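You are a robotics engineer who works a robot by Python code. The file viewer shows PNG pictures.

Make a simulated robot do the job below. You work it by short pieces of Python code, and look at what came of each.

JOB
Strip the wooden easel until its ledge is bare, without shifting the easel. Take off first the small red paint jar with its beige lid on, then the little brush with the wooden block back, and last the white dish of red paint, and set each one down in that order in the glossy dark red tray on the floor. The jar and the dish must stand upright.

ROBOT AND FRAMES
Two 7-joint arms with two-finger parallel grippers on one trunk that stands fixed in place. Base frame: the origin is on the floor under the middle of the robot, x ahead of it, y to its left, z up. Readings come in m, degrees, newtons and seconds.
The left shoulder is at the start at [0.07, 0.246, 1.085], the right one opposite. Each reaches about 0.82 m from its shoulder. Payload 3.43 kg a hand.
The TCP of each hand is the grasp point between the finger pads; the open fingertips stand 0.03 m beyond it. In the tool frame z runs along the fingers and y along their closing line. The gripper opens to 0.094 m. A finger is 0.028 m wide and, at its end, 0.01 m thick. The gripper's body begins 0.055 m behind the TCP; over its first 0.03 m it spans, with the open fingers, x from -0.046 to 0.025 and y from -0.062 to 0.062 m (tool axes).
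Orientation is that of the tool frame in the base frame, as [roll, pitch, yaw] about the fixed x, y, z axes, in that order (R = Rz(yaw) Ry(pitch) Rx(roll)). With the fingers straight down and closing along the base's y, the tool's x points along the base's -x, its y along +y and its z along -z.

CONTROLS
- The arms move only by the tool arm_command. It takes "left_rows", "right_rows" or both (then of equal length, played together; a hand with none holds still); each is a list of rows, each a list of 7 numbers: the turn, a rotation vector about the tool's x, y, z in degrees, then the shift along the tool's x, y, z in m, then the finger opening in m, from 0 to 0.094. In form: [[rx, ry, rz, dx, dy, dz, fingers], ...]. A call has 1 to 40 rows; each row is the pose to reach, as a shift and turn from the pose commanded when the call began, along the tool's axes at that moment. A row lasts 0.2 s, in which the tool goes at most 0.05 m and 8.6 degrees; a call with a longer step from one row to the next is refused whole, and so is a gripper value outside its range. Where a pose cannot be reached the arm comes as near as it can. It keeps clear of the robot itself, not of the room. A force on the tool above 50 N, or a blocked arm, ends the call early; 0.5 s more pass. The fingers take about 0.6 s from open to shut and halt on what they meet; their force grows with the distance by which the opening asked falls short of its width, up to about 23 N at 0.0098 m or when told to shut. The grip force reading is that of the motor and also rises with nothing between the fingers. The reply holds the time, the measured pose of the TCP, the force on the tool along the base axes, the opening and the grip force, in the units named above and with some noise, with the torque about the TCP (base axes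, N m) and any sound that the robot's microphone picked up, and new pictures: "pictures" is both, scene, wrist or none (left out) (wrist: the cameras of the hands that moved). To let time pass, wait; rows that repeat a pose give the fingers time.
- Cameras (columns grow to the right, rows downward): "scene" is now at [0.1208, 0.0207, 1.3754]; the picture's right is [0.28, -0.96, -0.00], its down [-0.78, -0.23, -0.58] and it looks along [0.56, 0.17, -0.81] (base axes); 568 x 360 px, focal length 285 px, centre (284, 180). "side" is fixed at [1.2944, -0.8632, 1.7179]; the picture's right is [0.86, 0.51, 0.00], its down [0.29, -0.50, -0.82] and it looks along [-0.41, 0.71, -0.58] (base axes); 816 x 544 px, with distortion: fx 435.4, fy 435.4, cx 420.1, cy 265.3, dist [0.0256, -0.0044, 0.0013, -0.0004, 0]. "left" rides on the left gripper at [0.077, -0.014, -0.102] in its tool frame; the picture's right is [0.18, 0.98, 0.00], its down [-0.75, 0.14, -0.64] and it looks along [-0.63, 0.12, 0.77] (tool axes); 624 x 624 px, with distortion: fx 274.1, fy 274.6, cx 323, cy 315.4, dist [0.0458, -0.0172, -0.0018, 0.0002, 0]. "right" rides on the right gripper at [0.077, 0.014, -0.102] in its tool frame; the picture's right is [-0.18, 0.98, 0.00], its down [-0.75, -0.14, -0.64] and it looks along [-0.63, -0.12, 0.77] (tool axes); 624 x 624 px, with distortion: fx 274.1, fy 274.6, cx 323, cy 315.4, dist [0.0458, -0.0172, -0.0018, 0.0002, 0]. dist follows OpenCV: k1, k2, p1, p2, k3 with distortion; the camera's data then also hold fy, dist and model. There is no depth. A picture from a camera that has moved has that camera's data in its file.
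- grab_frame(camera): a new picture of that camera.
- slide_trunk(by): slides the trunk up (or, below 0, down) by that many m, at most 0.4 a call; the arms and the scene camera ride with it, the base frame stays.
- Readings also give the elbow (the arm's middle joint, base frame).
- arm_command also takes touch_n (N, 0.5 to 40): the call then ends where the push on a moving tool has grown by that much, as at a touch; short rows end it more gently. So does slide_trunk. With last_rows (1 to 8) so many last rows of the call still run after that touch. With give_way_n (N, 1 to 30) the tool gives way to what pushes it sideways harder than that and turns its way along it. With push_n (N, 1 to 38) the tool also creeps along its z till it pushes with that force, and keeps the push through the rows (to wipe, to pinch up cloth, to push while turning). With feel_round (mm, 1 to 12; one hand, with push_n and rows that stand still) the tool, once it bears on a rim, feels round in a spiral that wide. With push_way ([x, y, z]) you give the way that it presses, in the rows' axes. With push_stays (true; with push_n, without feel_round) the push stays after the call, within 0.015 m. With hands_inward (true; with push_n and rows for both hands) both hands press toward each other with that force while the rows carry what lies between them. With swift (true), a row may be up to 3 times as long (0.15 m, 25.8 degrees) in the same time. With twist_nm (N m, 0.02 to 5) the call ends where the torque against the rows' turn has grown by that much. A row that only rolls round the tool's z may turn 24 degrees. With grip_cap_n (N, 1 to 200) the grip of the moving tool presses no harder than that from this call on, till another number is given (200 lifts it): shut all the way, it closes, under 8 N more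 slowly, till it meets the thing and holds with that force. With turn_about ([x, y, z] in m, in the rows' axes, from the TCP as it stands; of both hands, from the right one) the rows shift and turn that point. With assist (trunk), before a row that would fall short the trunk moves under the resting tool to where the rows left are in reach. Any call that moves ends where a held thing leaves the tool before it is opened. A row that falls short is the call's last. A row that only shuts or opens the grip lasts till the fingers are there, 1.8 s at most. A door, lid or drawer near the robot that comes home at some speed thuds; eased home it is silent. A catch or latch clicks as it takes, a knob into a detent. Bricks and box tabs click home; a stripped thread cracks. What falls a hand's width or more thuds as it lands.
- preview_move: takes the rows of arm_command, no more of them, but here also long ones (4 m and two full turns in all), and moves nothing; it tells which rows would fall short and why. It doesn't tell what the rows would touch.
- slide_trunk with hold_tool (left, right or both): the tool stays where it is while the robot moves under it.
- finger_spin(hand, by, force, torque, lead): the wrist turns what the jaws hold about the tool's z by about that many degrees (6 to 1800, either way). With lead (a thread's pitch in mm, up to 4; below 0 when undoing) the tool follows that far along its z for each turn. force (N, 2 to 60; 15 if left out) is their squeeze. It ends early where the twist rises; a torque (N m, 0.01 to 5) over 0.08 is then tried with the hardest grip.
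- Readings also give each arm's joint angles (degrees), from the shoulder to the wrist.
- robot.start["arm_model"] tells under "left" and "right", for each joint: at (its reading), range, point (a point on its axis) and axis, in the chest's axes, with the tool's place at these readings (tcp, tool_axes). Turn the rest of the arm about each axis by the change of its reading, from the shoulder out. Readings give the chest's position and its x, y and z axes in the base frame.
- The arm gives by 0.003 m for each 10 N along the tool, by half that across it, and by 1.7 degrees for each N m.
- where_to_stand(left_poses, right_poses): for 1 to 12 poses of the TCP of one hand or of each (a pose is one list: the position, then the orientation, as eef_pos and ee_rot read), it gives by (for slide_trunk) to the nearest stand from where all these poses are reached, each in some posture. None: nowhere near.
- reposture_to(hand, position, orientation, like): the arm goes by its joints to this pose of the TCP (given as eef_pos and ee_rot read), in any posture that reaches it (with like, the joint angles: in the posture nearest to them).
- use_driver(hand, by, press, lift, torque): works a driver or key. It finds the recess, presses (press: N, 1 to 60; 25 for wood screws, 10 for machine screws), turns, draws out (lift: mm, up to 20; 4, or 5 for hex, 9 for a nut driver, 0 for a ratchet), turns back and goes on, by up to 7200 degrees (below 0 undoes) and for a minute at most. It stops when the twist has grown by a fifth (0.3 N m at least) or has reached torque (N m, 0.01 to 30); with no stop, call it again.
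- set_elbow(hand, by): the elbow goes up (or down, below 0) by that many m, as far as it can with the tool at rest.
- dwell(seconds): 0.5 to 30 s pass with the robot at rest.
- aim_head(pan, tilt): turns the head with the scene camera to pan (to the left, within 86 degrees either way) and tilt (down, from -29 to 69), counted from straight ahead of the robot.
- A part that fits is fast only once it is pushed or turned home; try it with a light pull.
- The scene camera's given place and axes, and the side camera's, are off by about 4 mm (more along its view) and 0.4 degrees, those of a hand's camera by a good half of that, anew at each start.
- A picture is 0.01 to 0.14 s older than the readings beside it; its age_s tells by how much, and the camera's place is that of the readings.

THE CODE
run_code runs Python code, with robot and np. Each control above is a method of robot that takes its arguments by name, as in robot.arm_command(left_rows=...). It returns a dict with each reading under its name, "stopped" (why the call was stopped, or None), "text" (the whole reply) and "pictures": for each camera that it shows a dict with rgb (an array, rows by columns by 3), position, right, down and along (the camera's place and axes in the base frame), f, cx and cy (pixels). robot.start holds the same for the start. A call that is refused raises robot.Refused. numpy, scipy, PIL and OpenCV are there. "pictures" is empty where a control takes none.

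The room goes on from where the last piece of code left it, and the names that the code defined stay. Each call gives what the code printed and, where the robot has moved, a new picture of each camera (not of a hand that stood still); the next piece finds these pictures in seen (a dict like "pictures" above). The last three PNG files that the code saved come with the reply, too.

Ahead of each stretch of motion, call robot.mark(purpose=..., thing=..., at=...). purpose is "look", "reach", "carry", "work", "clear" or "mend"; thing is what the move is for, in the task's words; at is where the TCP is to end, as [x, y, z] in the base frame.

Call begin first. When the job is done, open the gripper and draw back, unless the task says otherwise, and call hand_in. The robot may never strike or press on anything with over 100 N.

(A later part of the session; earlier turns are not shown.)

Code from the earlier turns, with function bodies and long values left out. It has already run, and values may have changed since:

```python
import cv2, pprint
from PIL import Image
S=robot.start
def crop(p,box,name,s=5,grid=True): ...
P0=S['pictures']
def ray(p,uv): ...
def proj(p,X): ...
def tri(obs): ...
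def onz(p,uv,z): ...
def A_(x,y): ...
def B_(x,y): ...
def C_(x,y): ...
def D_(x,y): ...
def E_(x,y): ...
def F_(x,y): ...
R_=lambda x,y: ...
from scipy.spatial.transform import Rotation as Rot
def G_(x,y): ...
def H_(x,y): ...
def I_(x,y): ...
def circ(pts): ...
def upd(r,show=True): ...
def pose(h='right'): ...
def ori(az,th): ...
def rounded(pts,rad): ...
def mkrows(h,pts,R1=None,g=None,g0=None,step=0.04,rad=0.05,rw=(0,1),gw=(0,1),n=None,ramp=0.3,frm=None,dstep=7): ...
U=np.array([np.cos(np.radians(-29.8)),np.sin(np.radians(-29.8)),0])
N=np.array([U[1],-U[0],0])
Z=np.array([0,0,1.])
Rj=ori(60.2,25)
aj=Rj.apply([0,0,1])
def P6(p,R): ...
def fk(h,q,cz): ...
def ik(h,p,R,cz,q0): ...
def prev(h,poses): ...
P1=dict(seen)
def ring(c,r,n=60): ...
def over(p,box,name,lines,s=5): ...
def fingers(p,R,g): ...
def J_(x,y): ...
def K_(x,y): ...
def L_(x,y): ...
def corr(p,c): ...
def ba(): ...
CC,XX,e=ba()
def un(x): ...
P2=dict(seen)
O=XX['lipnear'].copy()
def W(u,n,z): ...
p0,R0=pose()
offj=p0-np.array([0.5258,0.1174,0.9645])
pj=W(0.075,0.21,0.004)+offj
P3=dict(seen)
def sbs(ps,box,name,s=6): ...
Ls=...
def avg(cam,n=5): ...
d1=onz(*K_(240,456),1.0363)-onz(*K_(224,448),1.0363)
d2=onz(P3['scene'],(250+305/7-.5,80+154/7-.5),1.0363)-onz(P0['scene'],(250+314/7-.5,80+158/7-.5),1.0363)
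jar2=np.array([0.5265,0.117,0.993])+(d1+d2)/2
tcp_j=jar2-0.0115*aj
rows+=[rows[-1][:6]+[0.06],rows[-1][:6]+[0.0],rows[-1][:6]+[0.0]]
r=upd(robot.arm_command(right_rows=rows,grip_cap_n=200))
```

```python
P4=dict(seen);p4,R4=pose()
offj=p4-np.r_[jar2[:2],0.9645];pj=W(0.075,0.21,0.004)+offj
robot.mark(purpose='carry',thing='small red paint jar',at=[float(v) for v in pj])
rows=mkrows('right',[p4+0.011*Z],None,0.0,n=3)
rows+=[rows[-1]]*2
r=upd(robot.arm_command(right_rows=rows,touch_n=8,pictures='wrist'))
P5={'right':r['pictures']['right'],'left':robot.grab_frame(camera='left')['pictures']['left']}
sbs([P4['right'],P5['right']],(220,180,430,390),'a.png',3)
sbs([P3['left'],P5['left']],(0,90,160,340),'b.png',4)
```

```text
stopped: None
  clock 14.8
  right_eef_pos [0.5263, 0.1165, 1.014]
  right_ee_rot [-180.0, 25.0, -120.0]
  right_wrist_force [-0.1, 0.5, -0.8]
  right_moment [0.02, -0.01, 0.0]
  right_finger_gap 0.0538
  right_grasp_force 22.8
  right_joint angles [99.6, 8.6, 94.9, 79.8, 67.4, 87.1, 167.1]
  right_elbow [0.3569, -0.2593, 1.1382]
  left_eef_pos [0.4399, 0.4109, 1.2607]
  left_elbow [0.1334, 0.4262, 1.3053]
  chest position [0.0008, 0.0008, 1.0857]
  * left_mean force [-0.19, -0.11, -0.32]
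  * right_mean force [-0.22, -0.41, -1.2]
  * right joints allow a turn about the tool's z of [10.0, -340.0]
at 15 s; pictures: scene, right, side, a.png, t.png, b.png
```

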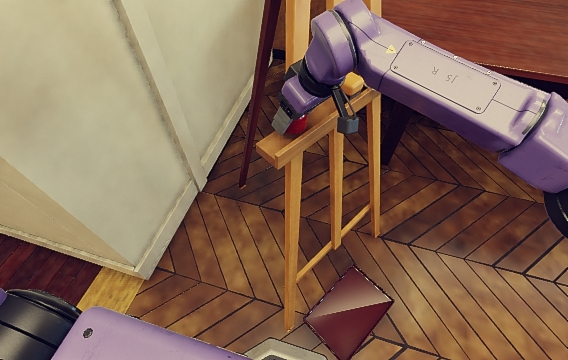

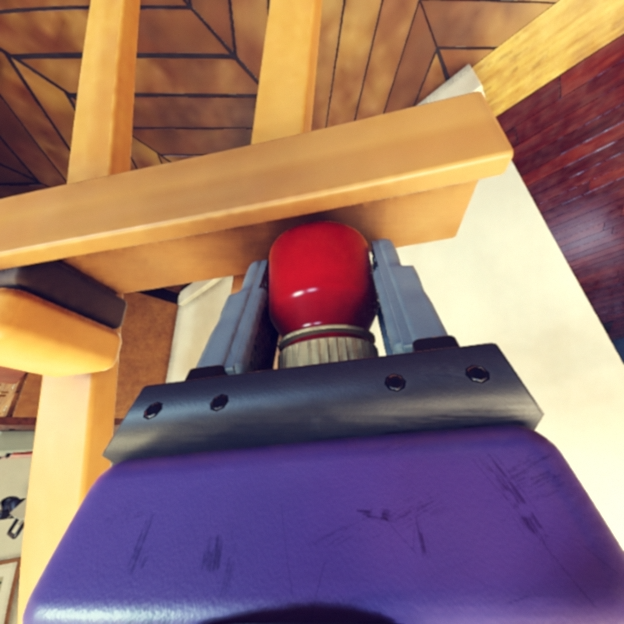

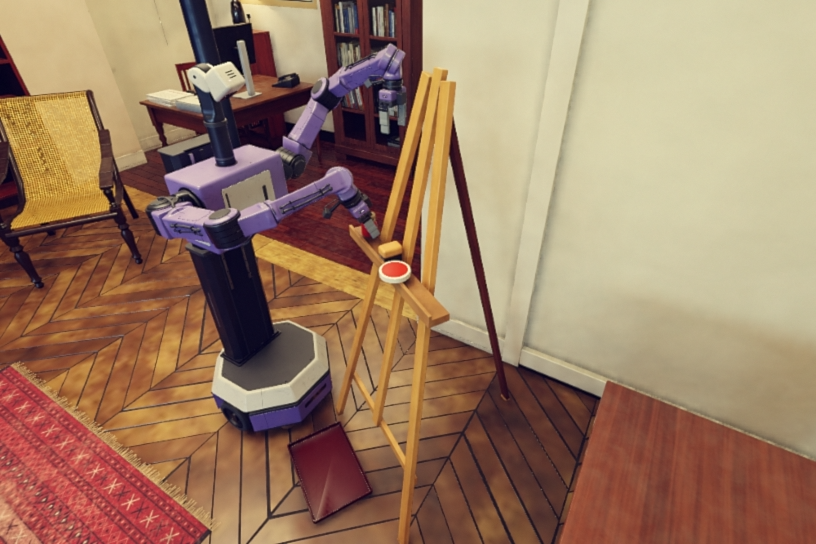

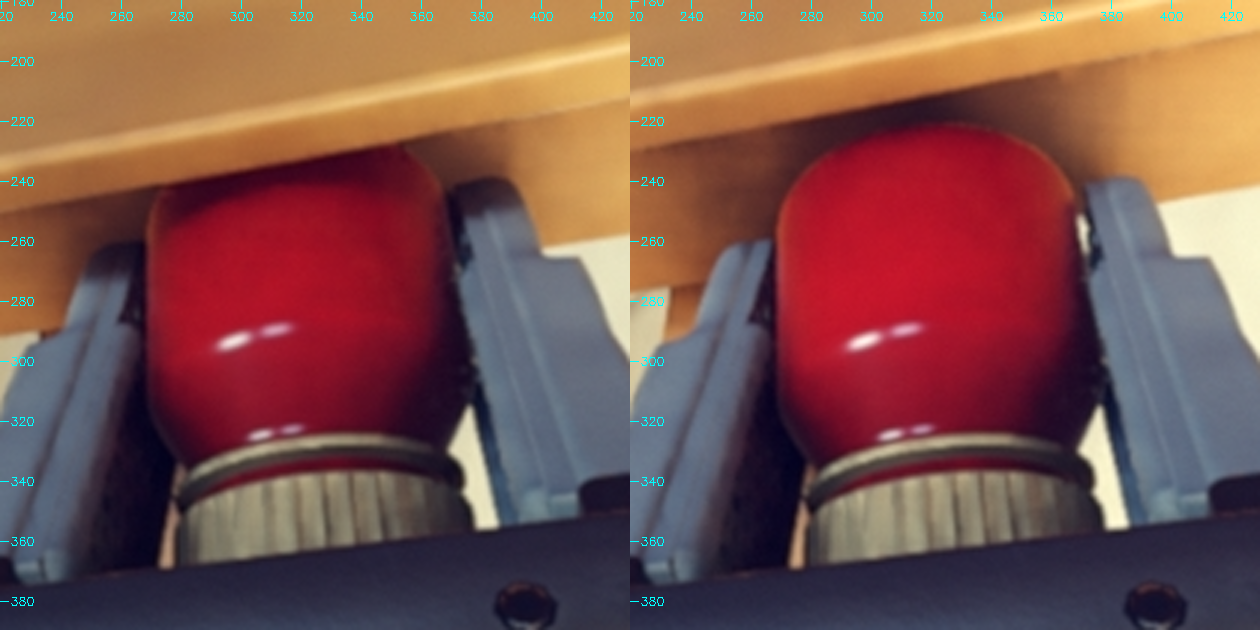

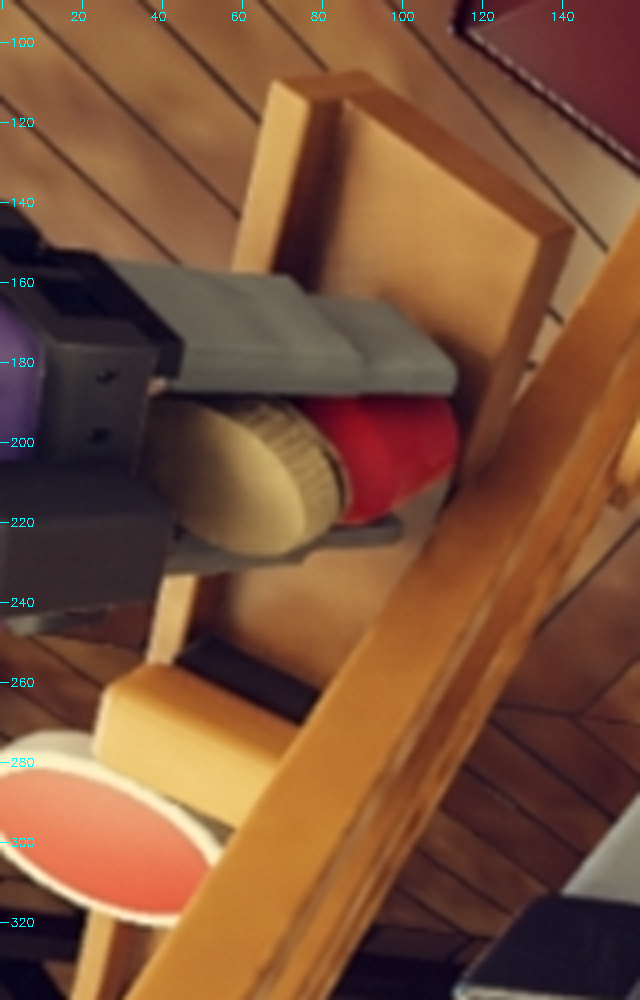

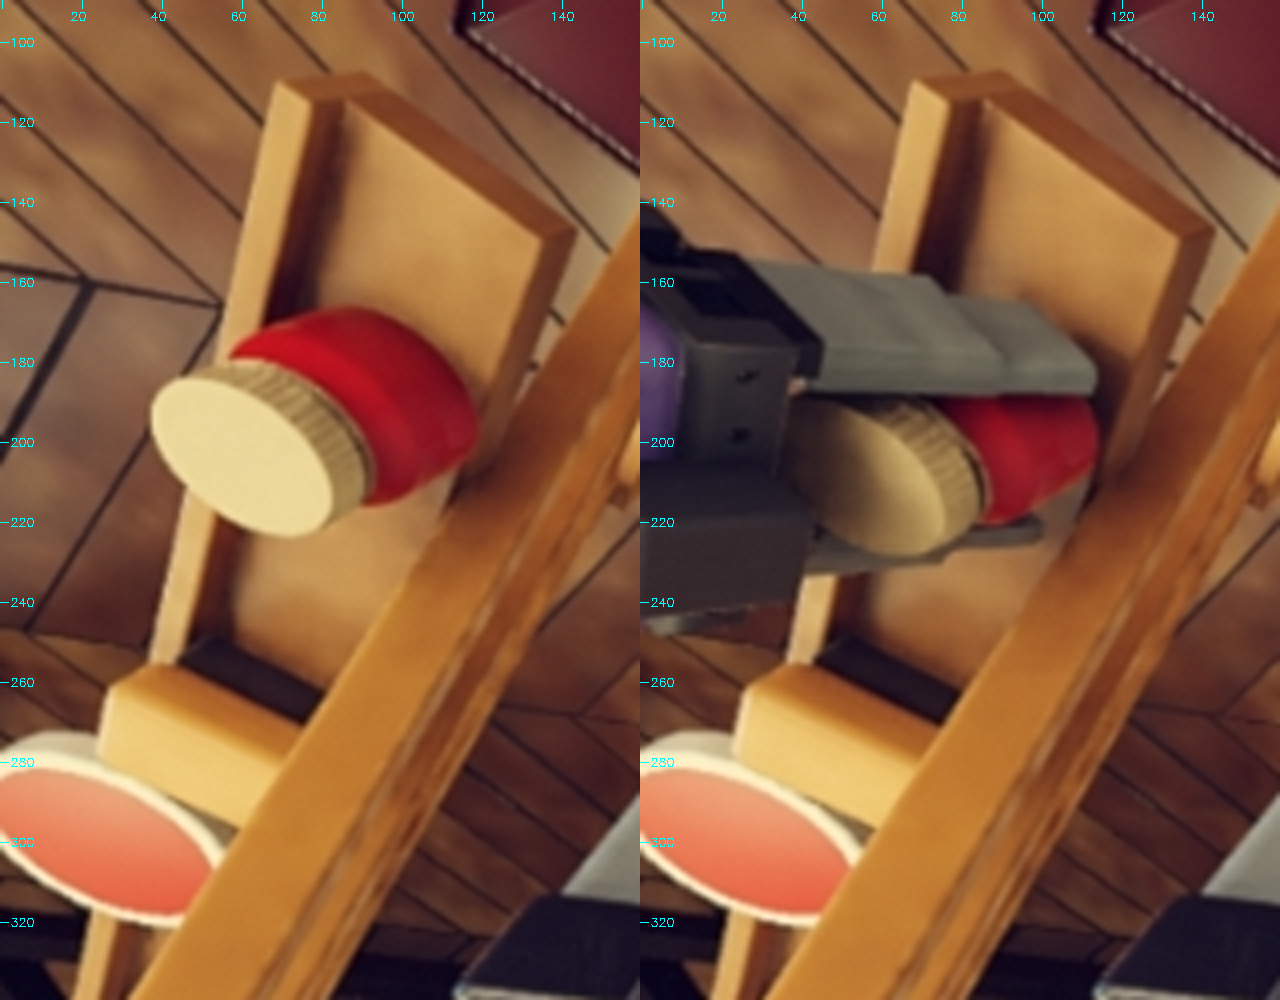

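```python
def sbs(ps,box,name,s=6):
    ims=[]
    for p in ps:
        crop(p,box,name,s);ims.append(np.array(Image.open(name)))
    Image.fromarray(np.hstack(ims)).save(name)
pS=np.array(S['right_eef_pos']);RS=Rot.from_euler('xyz',S['right_ee_rot'],degrees=True)
Ls=[pS+RS.apply([[-.014,s*0.047,z],[.014,s*0.047,z]]) for s in(1,-1) for z in (0.03,0.01,0,-0.02)]
over(P0['right'],(140,210,540,400),'a.png',Ls,4)
crop(P3['right'],(230,230,410,380),'b.png',7)
P5['right']=avg('right')
crop(P5['right'],(190,200,460,380),'c.png',6)
```

```text
at 15 s; pictures: a.png, b.png, c.png
```

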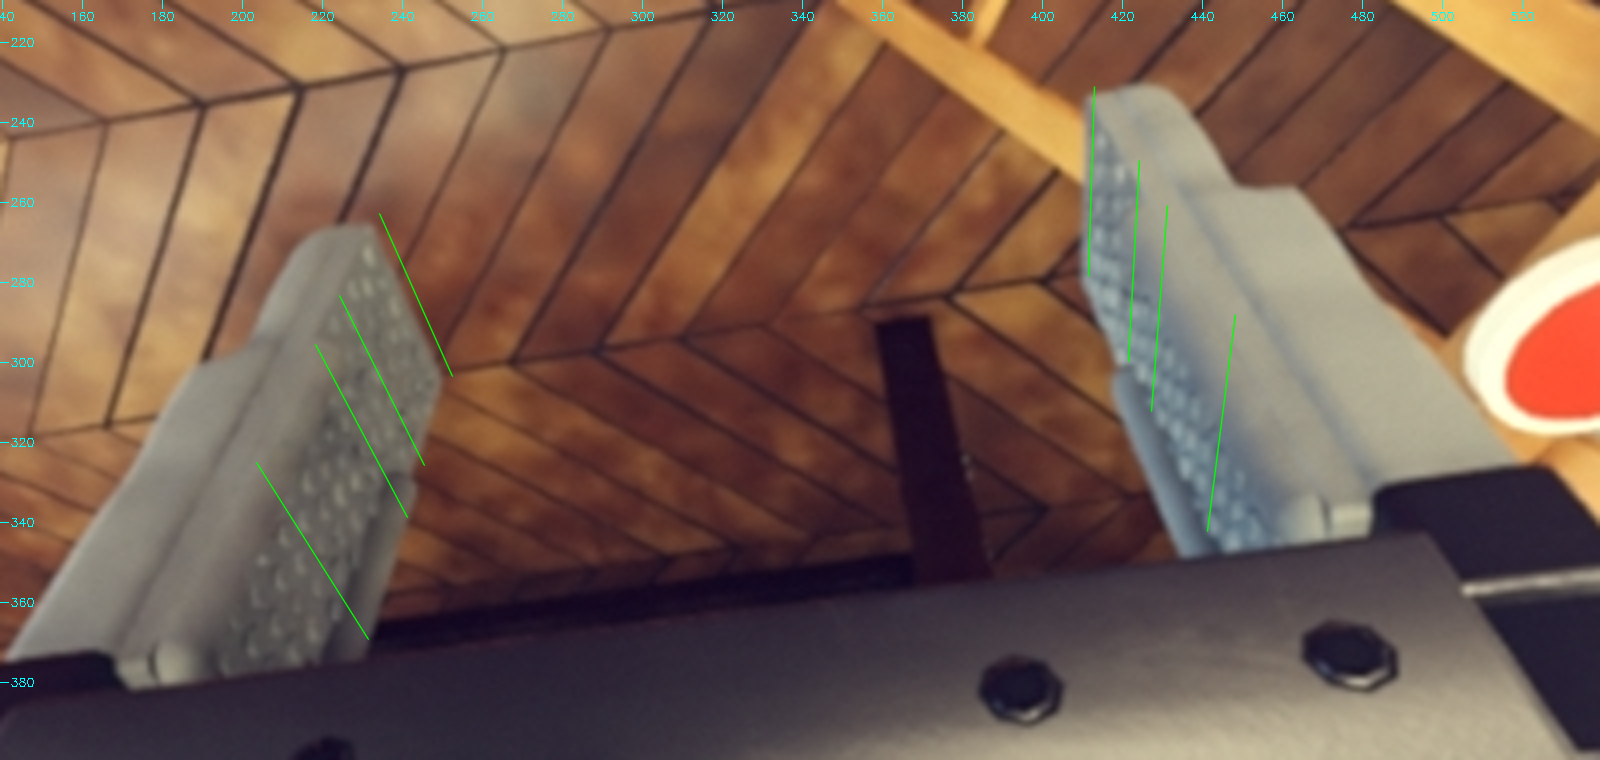

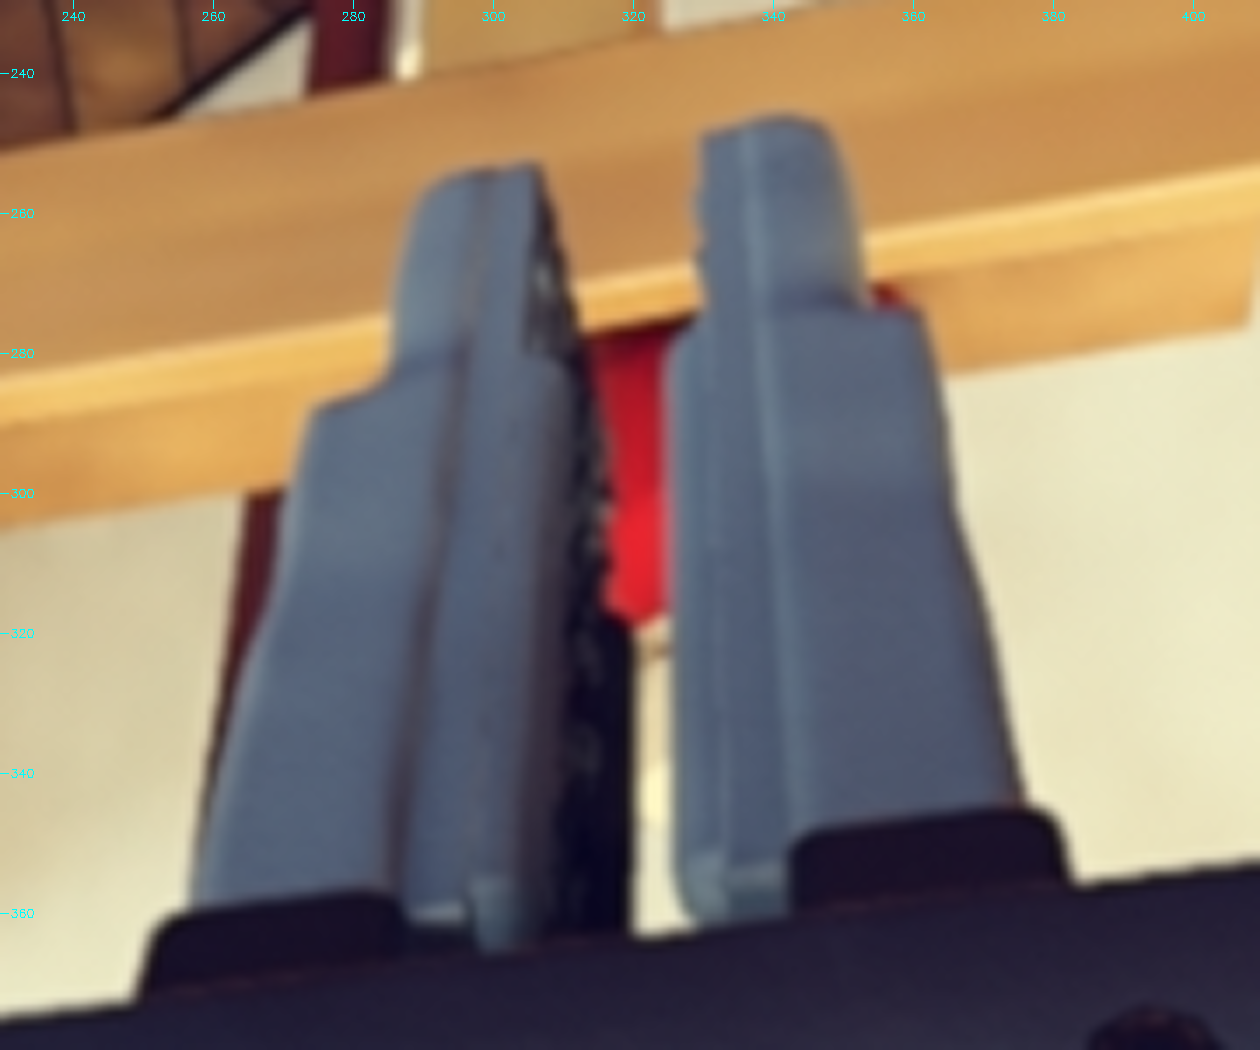

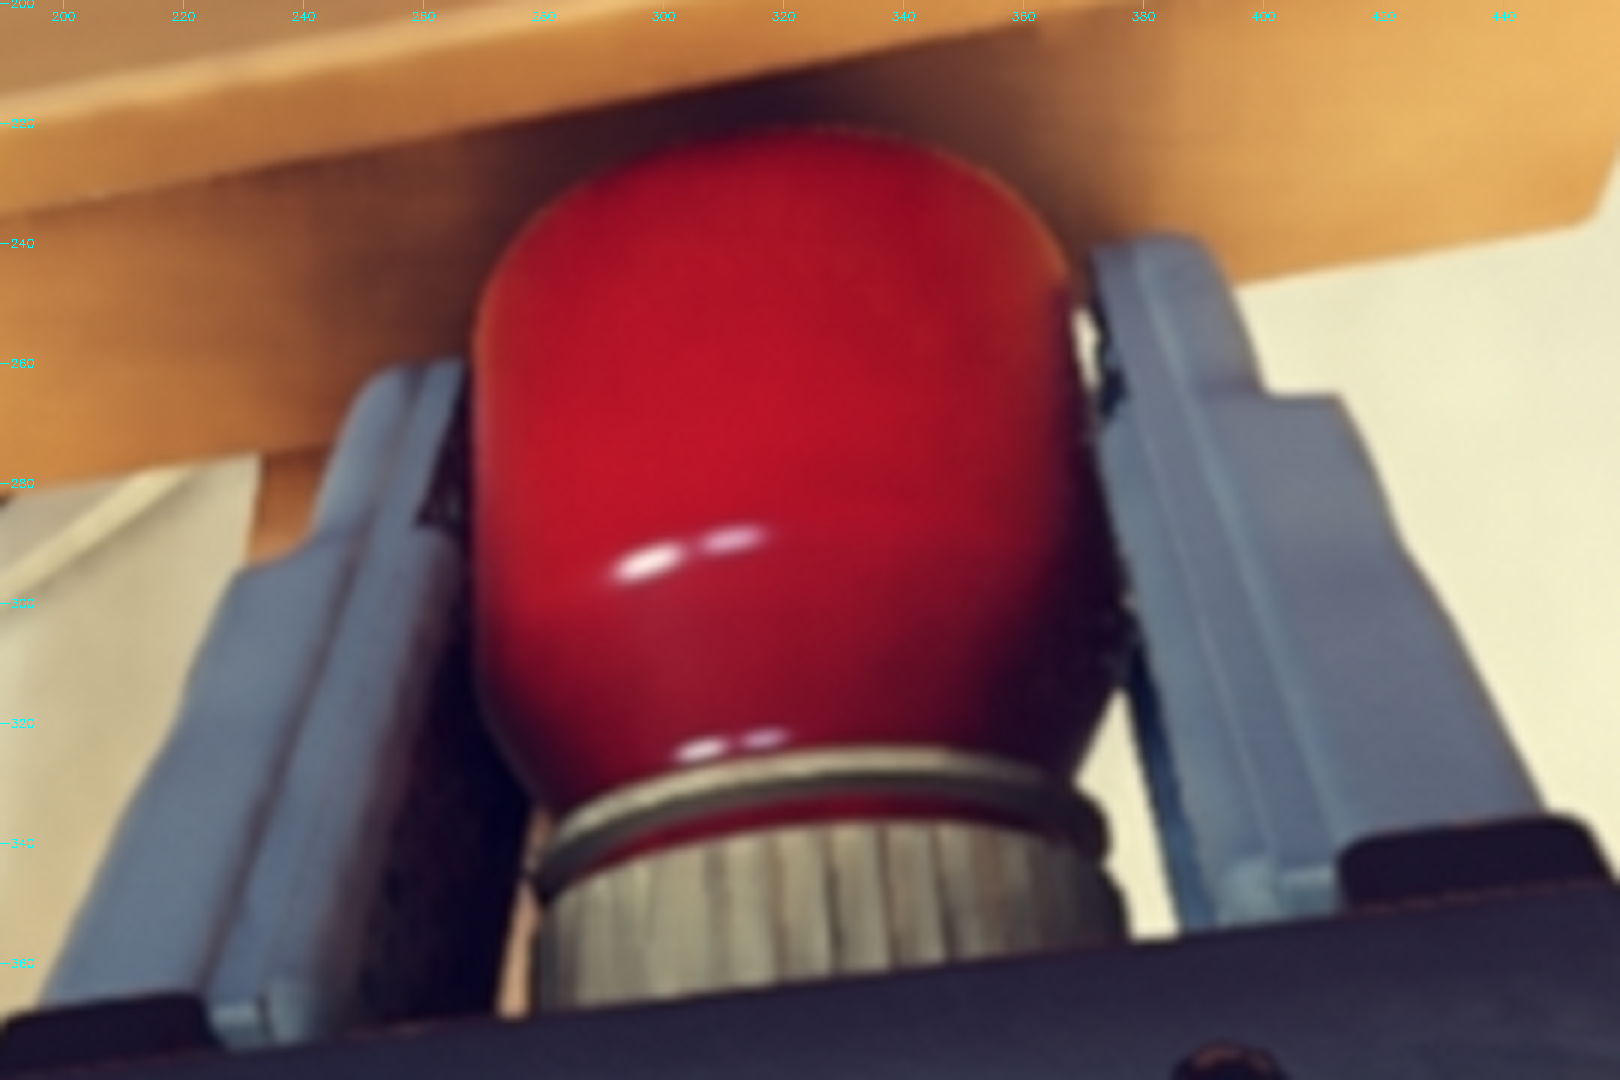

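```python
r=upd(robot.dwell(seconds=1.5),False);print({k:v for k,v in r.items() if 'right' in k and ('force' in k or 'gap' in k)})
pb=avg('right')
def shift(pa,pb,box):
    x0,y0,x1,y1=box
    a=cv2.cvtColor(pa['rgb'][y0:y1,x0:x1],cv2.COLOR_RGB2GRAY).astype(np.float32);b=cv2.cvtColor(pb['rgb'][y0:y1,x0:x1],cv2.COLOR_RGB2GRAY).astype(np.float32)
    c,Wm=cv2.findTransformECC(a,b,np.eye(2,3,dtype=np.float32),cv2.MOTION_TRANSLATION);return round(c,3),Wm[:,2]
print(shift(P4['right'],pb,(285,315,365,352)),shift(P5['right'],pb,(285,315,365,352)))
```

```text
{'right_wrist_force': [0.6, 0.1, -1.7], 'right_mean force': [-0.2, -0.08, -0.88], 'right_finger_gap': 0.0538, 'right_grasp_force': 23.0}
(0.998, array([-0.1175, -0.0281], dtype=float32)) (0.999, array([-0.0862, -0.0094], dtype=float32))
at 16 s; pictures: scene, side
```

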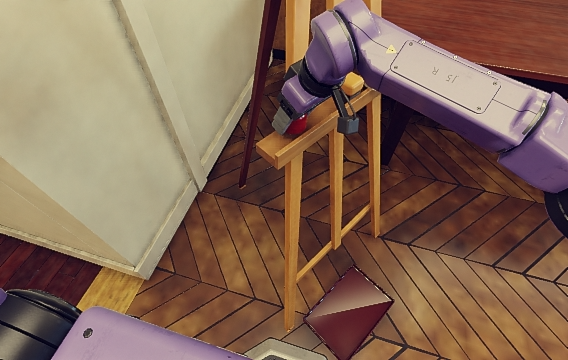

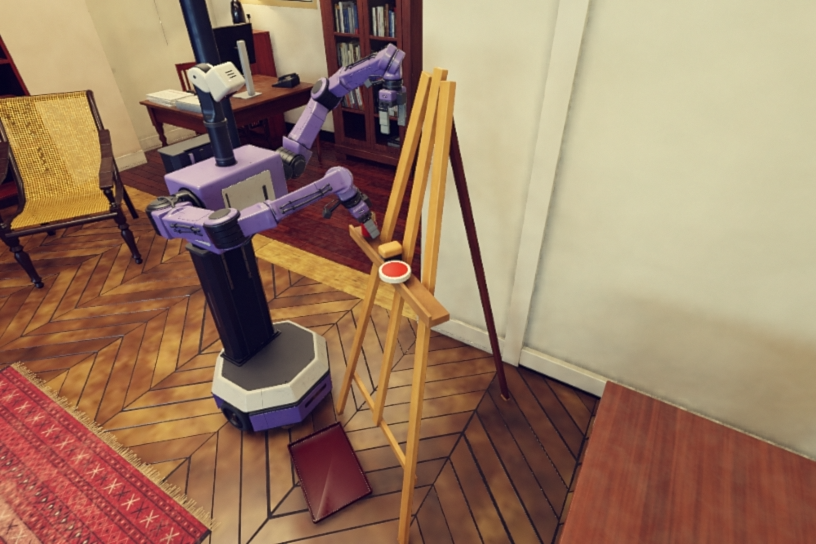

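```python
p0,R0=pose()
robot.mark(purpose='carry',thing='small red paint jar',at=[float(v) for v in pj])
rows=mkrows('right',[p0+0.05*Z+0.003*N,np.r_[pj[:2],p0[2]+0.045],pj+0.47*Z],Rj,0.0,step=0.035,rad=[0.03,0.14],ramp=0.28)
print(len(rows))
r=upd(robot.arm_command(right_rows=rows,pictures='wrist'))
print(shift(P4['right'],r['pictures']['right'],(285,315,365,352)))
```

```text
31
stopped: None
  clock 22.7
  right_eef_pos [0.4036, -0.096, 0.5124]
  right_ee_rot [180.0, 25.1, -119.9]
  right_wrist_force [0.9, -0.5, -0.8]
  right_moment [0.01, 0.02, 0.01]
  right_finger_gap 0.0538
  right_grasp_force 22.9
  right_joint angles [23.5, 35.0, 107.6, 84.5, 29.9, 44.6, 159.5]
  right_elbow [0.1789, -0.3883, 0.8564]
  left_eef_pos [0.4398, 0.4108, 1.2608]
  left_elbow [0.1334, 0.4262, 1.3053]
  chest position [0.0008, 0.0006, 1.0854]
  * right joints allow a turn about the tool's z of [40.0, -360.0]
(0.988, array([-0.0487,  0.0495], dtype=float32))
at 23 s; pictures: scene, right, side
```

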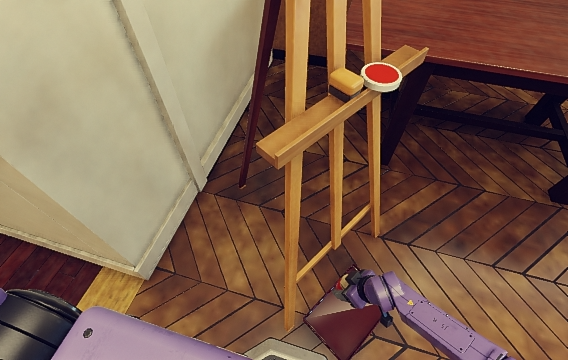

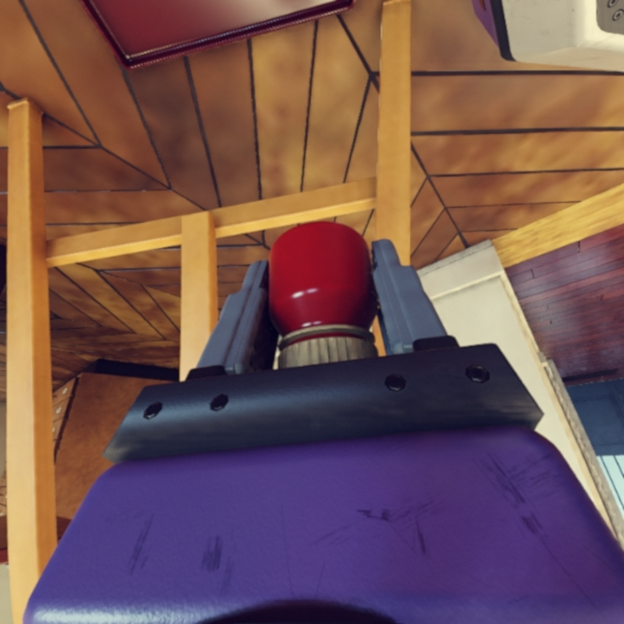

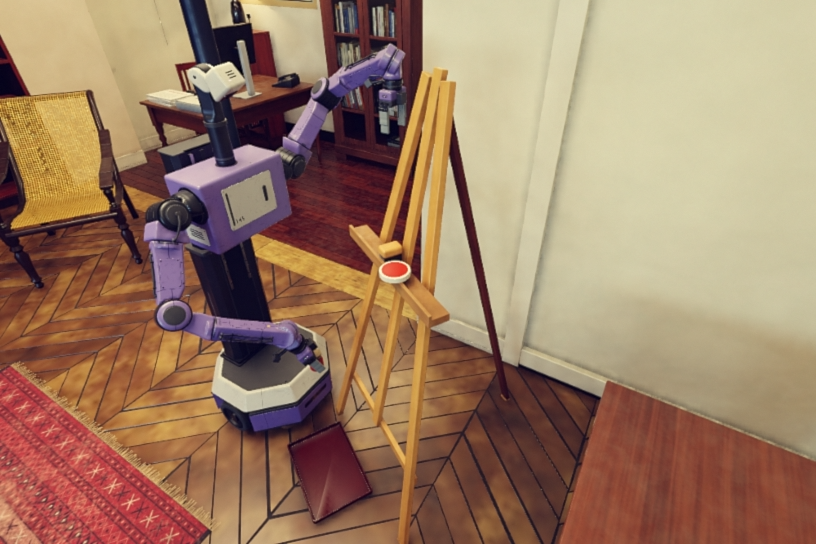

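```python
P6=dict(seen)
print(un(onz(P6['right'],(353,6),0.015)),un(onz(P6['right'],(128,68),0.015)))
robot.mark(purpose='carry',thing='small red paint jar',at=[float(v) for v in pj])
r=upd(robot.slide_trunk(by=-0.4))
```

```text
[0.0068 0.1428 0.015 ] [0.3579 0.1426 0.015 ]
stopped: None
  clock 28.1
  right_eef_pos [0.404, -0.0965, 0.1134]
  right_ee_rot [180.0, 25.1, -119.9]
  right_wrist_force [-0.1, 1.0, -0.5]
  right_moment [-0.02, 0.0, 0.01]
  right_finger_gap 0.0538
  right_grasp_force 22.5
  right_joint angles [23.5, 35.0, 107.7, 84.6, 29.9, 44.7, 159.4]
  right_elbow [0.1786, -0.3881, 0.4564]
  left_eef_pos [0.4395, 0.4099, 0.8614]
  left_elbow [0.1369, 0.4233, 0.9075]
  chest position [-0.0002, -0.0, 0.6861]
at 28 s; pictures: scene, right, left, side
```

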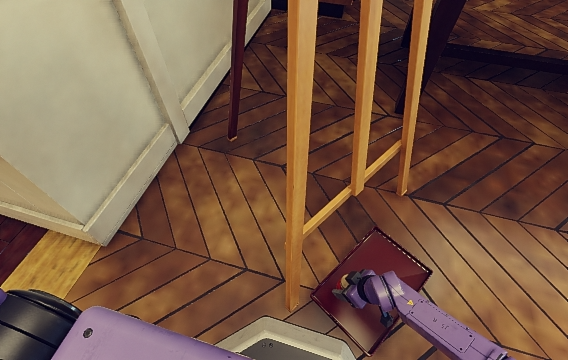

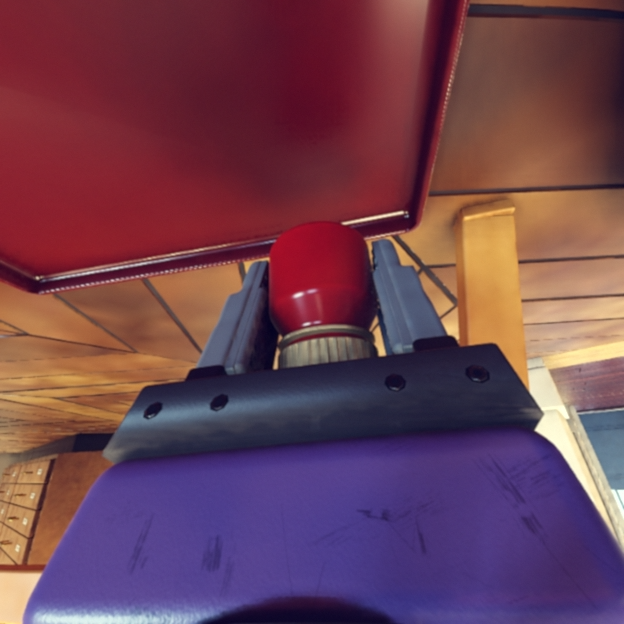

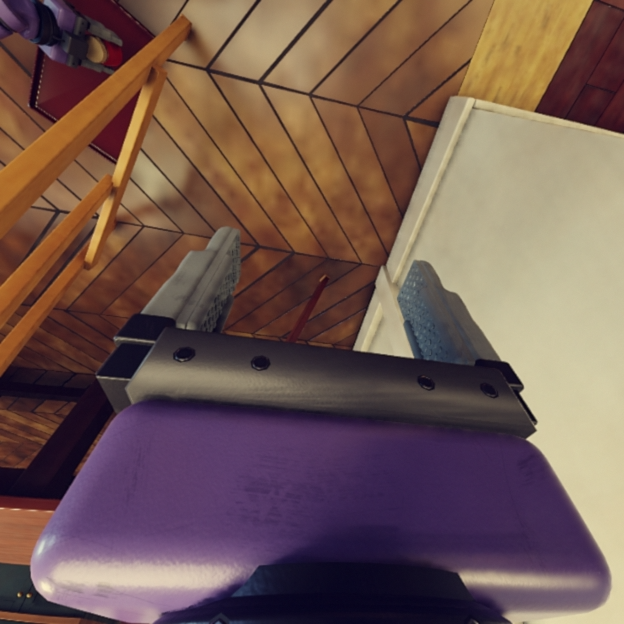

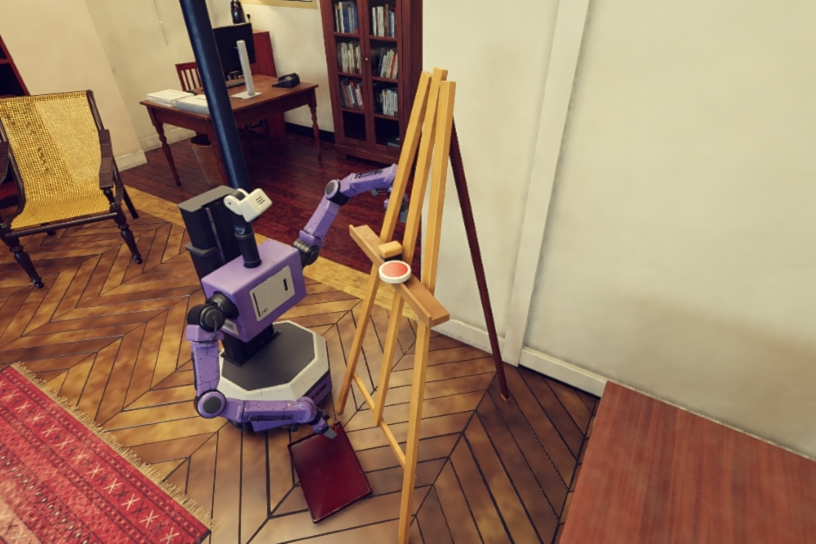

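```python
P7=dict(seen)
print(tri([(P7['right'],(418,228)),(P6['right'],(353,7))]),tri([(P7['right'],(37,293)),(P6['right'],(128,69))]))
robot.mark(purpose='carry',thing='small red paint jar',at=[float(v) for v in pj])
r=upd(robot.arm_command(right_rows=mkrows('right',[pj+0.016*Z],Rj,0.0,step=0.02)),False)
def line(d,g,step=0.0025,h='right'):
    p0,R0=pose(h);d=np.array(d,float);n=max(1,int(np.ceil(np.linalg.norm(d)/step)))
    return [[0,0,0,*map(float,R0.inv().apply(d*(i+1)/n)),g] for i in range(n)]
if r['stopped'] is None:
    r=upd(robot.arm_command(right_rows=line([0,0,-0.024],0.0),touch_n=2.5))
```

```text
(array([0.3765, 0.0005, 0.0214]), [[-2.6, 1.0], [1.4, -1.0]]) (array([ 0.6821, -0.1728,  0.0188]), [[0.3, 0.1], [-0.2, -0.1]])
stopped: stopped in row 10 (right hand): the force on the tool changed by as much as was asked; the commanded pose now lies on the row's line, as far along as the tool got
  clock 32.1
  right_eef_pos [0.4016, -0.0962, 0.0386]
  right_ee_rot [-180.0, 25.1, -119.8]
  right_wrist_force [-0.6, -0.2, 0.5]
  right_moment [0.01, -0.04, 0.0]
  right_finger_gap 0.0538
  right_grasp_force 22.9
  right_joint angles [22.5, 24.4, 106.4, 62.9, 39.6, 32.4, 151.3]
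  right_elbow [0.1844, -0.3408, 0.4346]
  left_eef_pos [0.4393, 0.4099, 0.8609]
  left_elbow [0.1367, 0.4226, 0.9063]
  chest position [-0.0003, -0.0, 0.6861]
  * right joints allow a turn about the tool's z of [50.0, -360.0]
  * stopped in row 10 (right hand) the force on the tool changed by as much as was asked; the commanded pose now lies on the row's line, as far along as the tool got
at 32 s; pictures: scene, right, side
```

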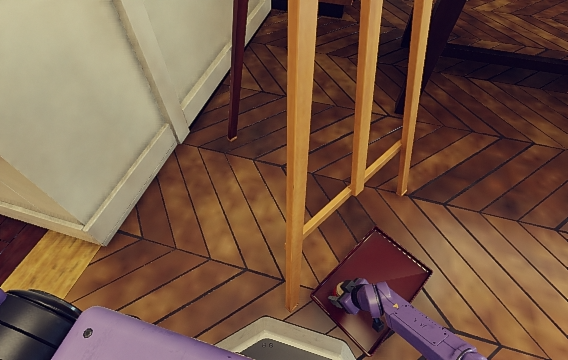

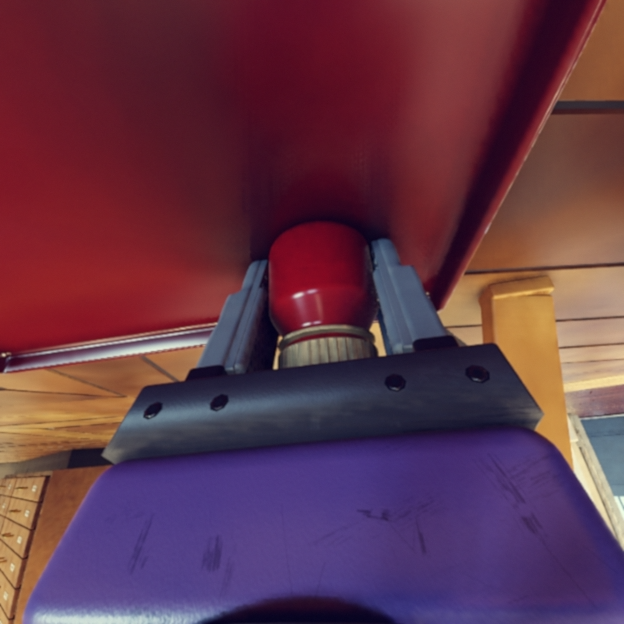

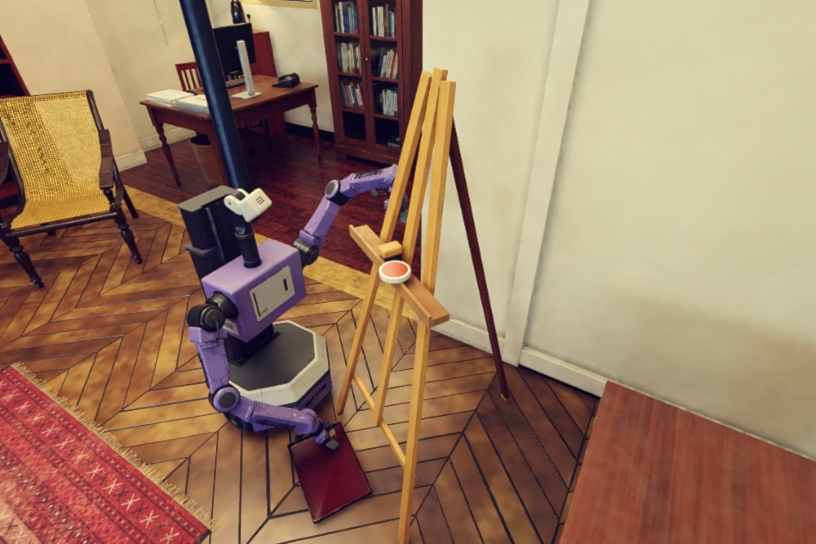

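```python
p0,R0=pose();zj_touch=p0[2]
up=W(0.225,0.135,0.685)
robot.mark(purpose='clear',thing='small red paint jar',at=[float(v) for v in up])
rows=[[0,0,0,0,0,0,0.06],[0,0,0,0,0,0,0.078]]+mkrows('right',[p0-0.13*aj,up],Rj,0.078,step=0.045,rad=0.06,ramp=0.28)
r=upd(robot.arm_command(right_rows=rows))
crop(robot.grab_frame(camera='scene')['pictures']['scene'],(290,210,450,360),'a.png',5)
```

```text
stopped: None
  clock 37.7
  right_eef_pos [0.5735, -0.0977, 0.6837]
  right_ee_rot [179.8, 24.9, -119.6]
  right_wrist_force [0.1, -0.2, -0.6]
  right_moment [-0.04, -0.05, -0.03]
  right_finger_gap 0.0783
  right_grasp_force 0.1
  right_joint angles [90.7, 32.9, 117.4, 84.9, 54.1, 114.2, 134.5]
  right_elbow [0.3269, -0.3807, 0.7016]
  left_eef_pos [0.4394, 0.4099, 0.8609]
  left_elbow [0.1357, 0.4237, 0.9069]
  chest position [-0.0002, -0.0, 0.6859]
  * right joints allow a turn about the tool's z of [60.0, -310.0]
at 38 s; pictures: scene, right, side, a.png
```

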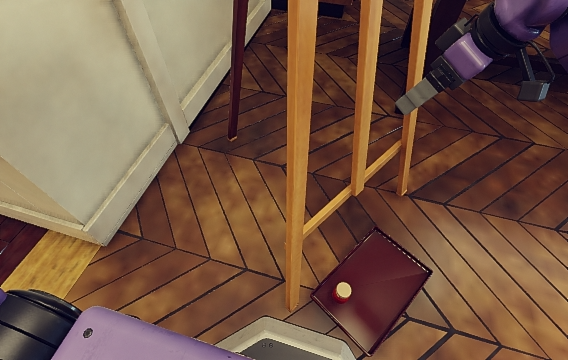

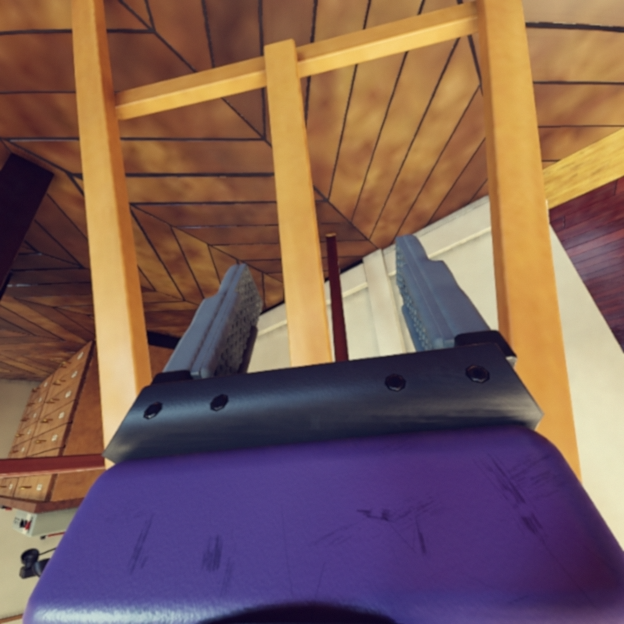

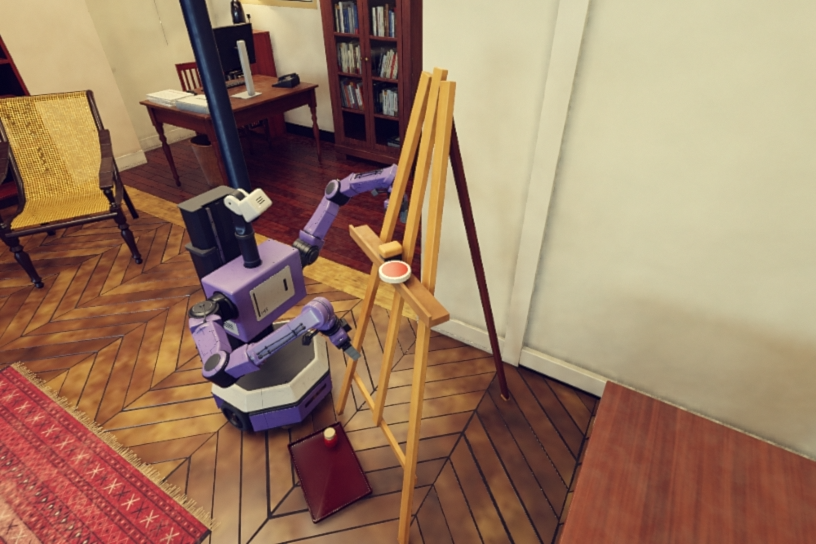

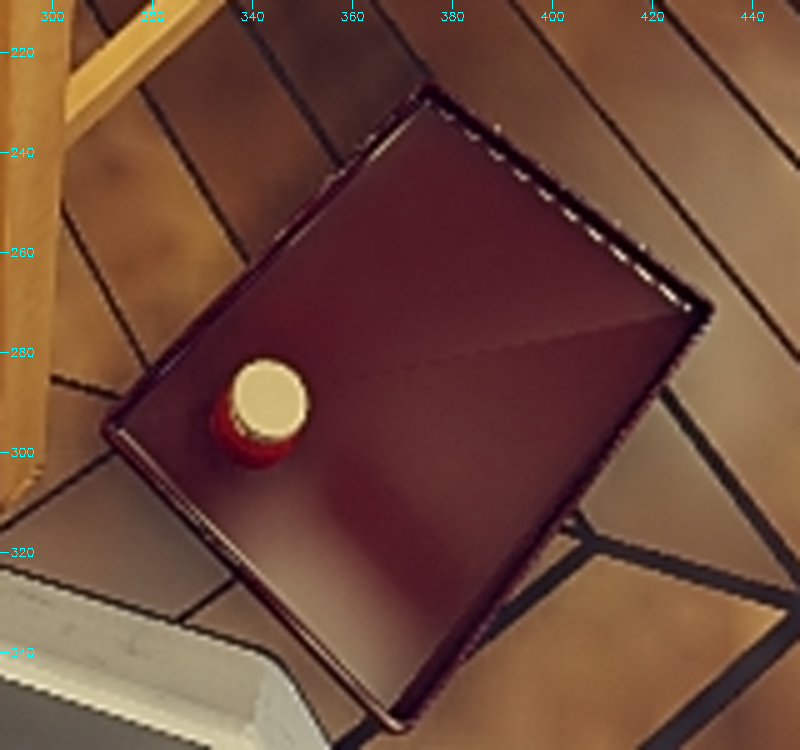

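```python
P8=dict(seen)
robot.mark(purpose='reach',thing='little brush with the wooden block back',at=[0.655,0.035,1.015])
r=upd(robot.slide_trunk(by=0.4))
P9={'right':avg('right'),'scene':avg('scene'),'left':avg('left')}
crop(P9['right'],(130,190,410,350),'a.png',5)
```

```text
stopped: None
  clock 43.0
  right_eef_pos [0.5747, -0.098, 1.0828]
  right_ee_rot [179.8, 24.9, -119.6]
  right_wrist_force [0.8, 1.0, -1.0]
  right_moment [-0.02, 0.01, 0.02]
  right_finger_gap 0.0783
  right_grasp_force 0.1
  right_joint angles [90.0, 32.6, 118.3, 84.9, 53.2, 114.7, 134.2]
  right_elbow [0.3304, -0.3783, 1.0995]
  left_eef_pos [0.4388, 0.4107, 1.2604]
  left_elbow [0.137, 0.4253, 1.3036]
  chest position [-0.0009, -0.0006, 1.0846]
at 43 s; pictures: scene, right, left, side, a.png
```

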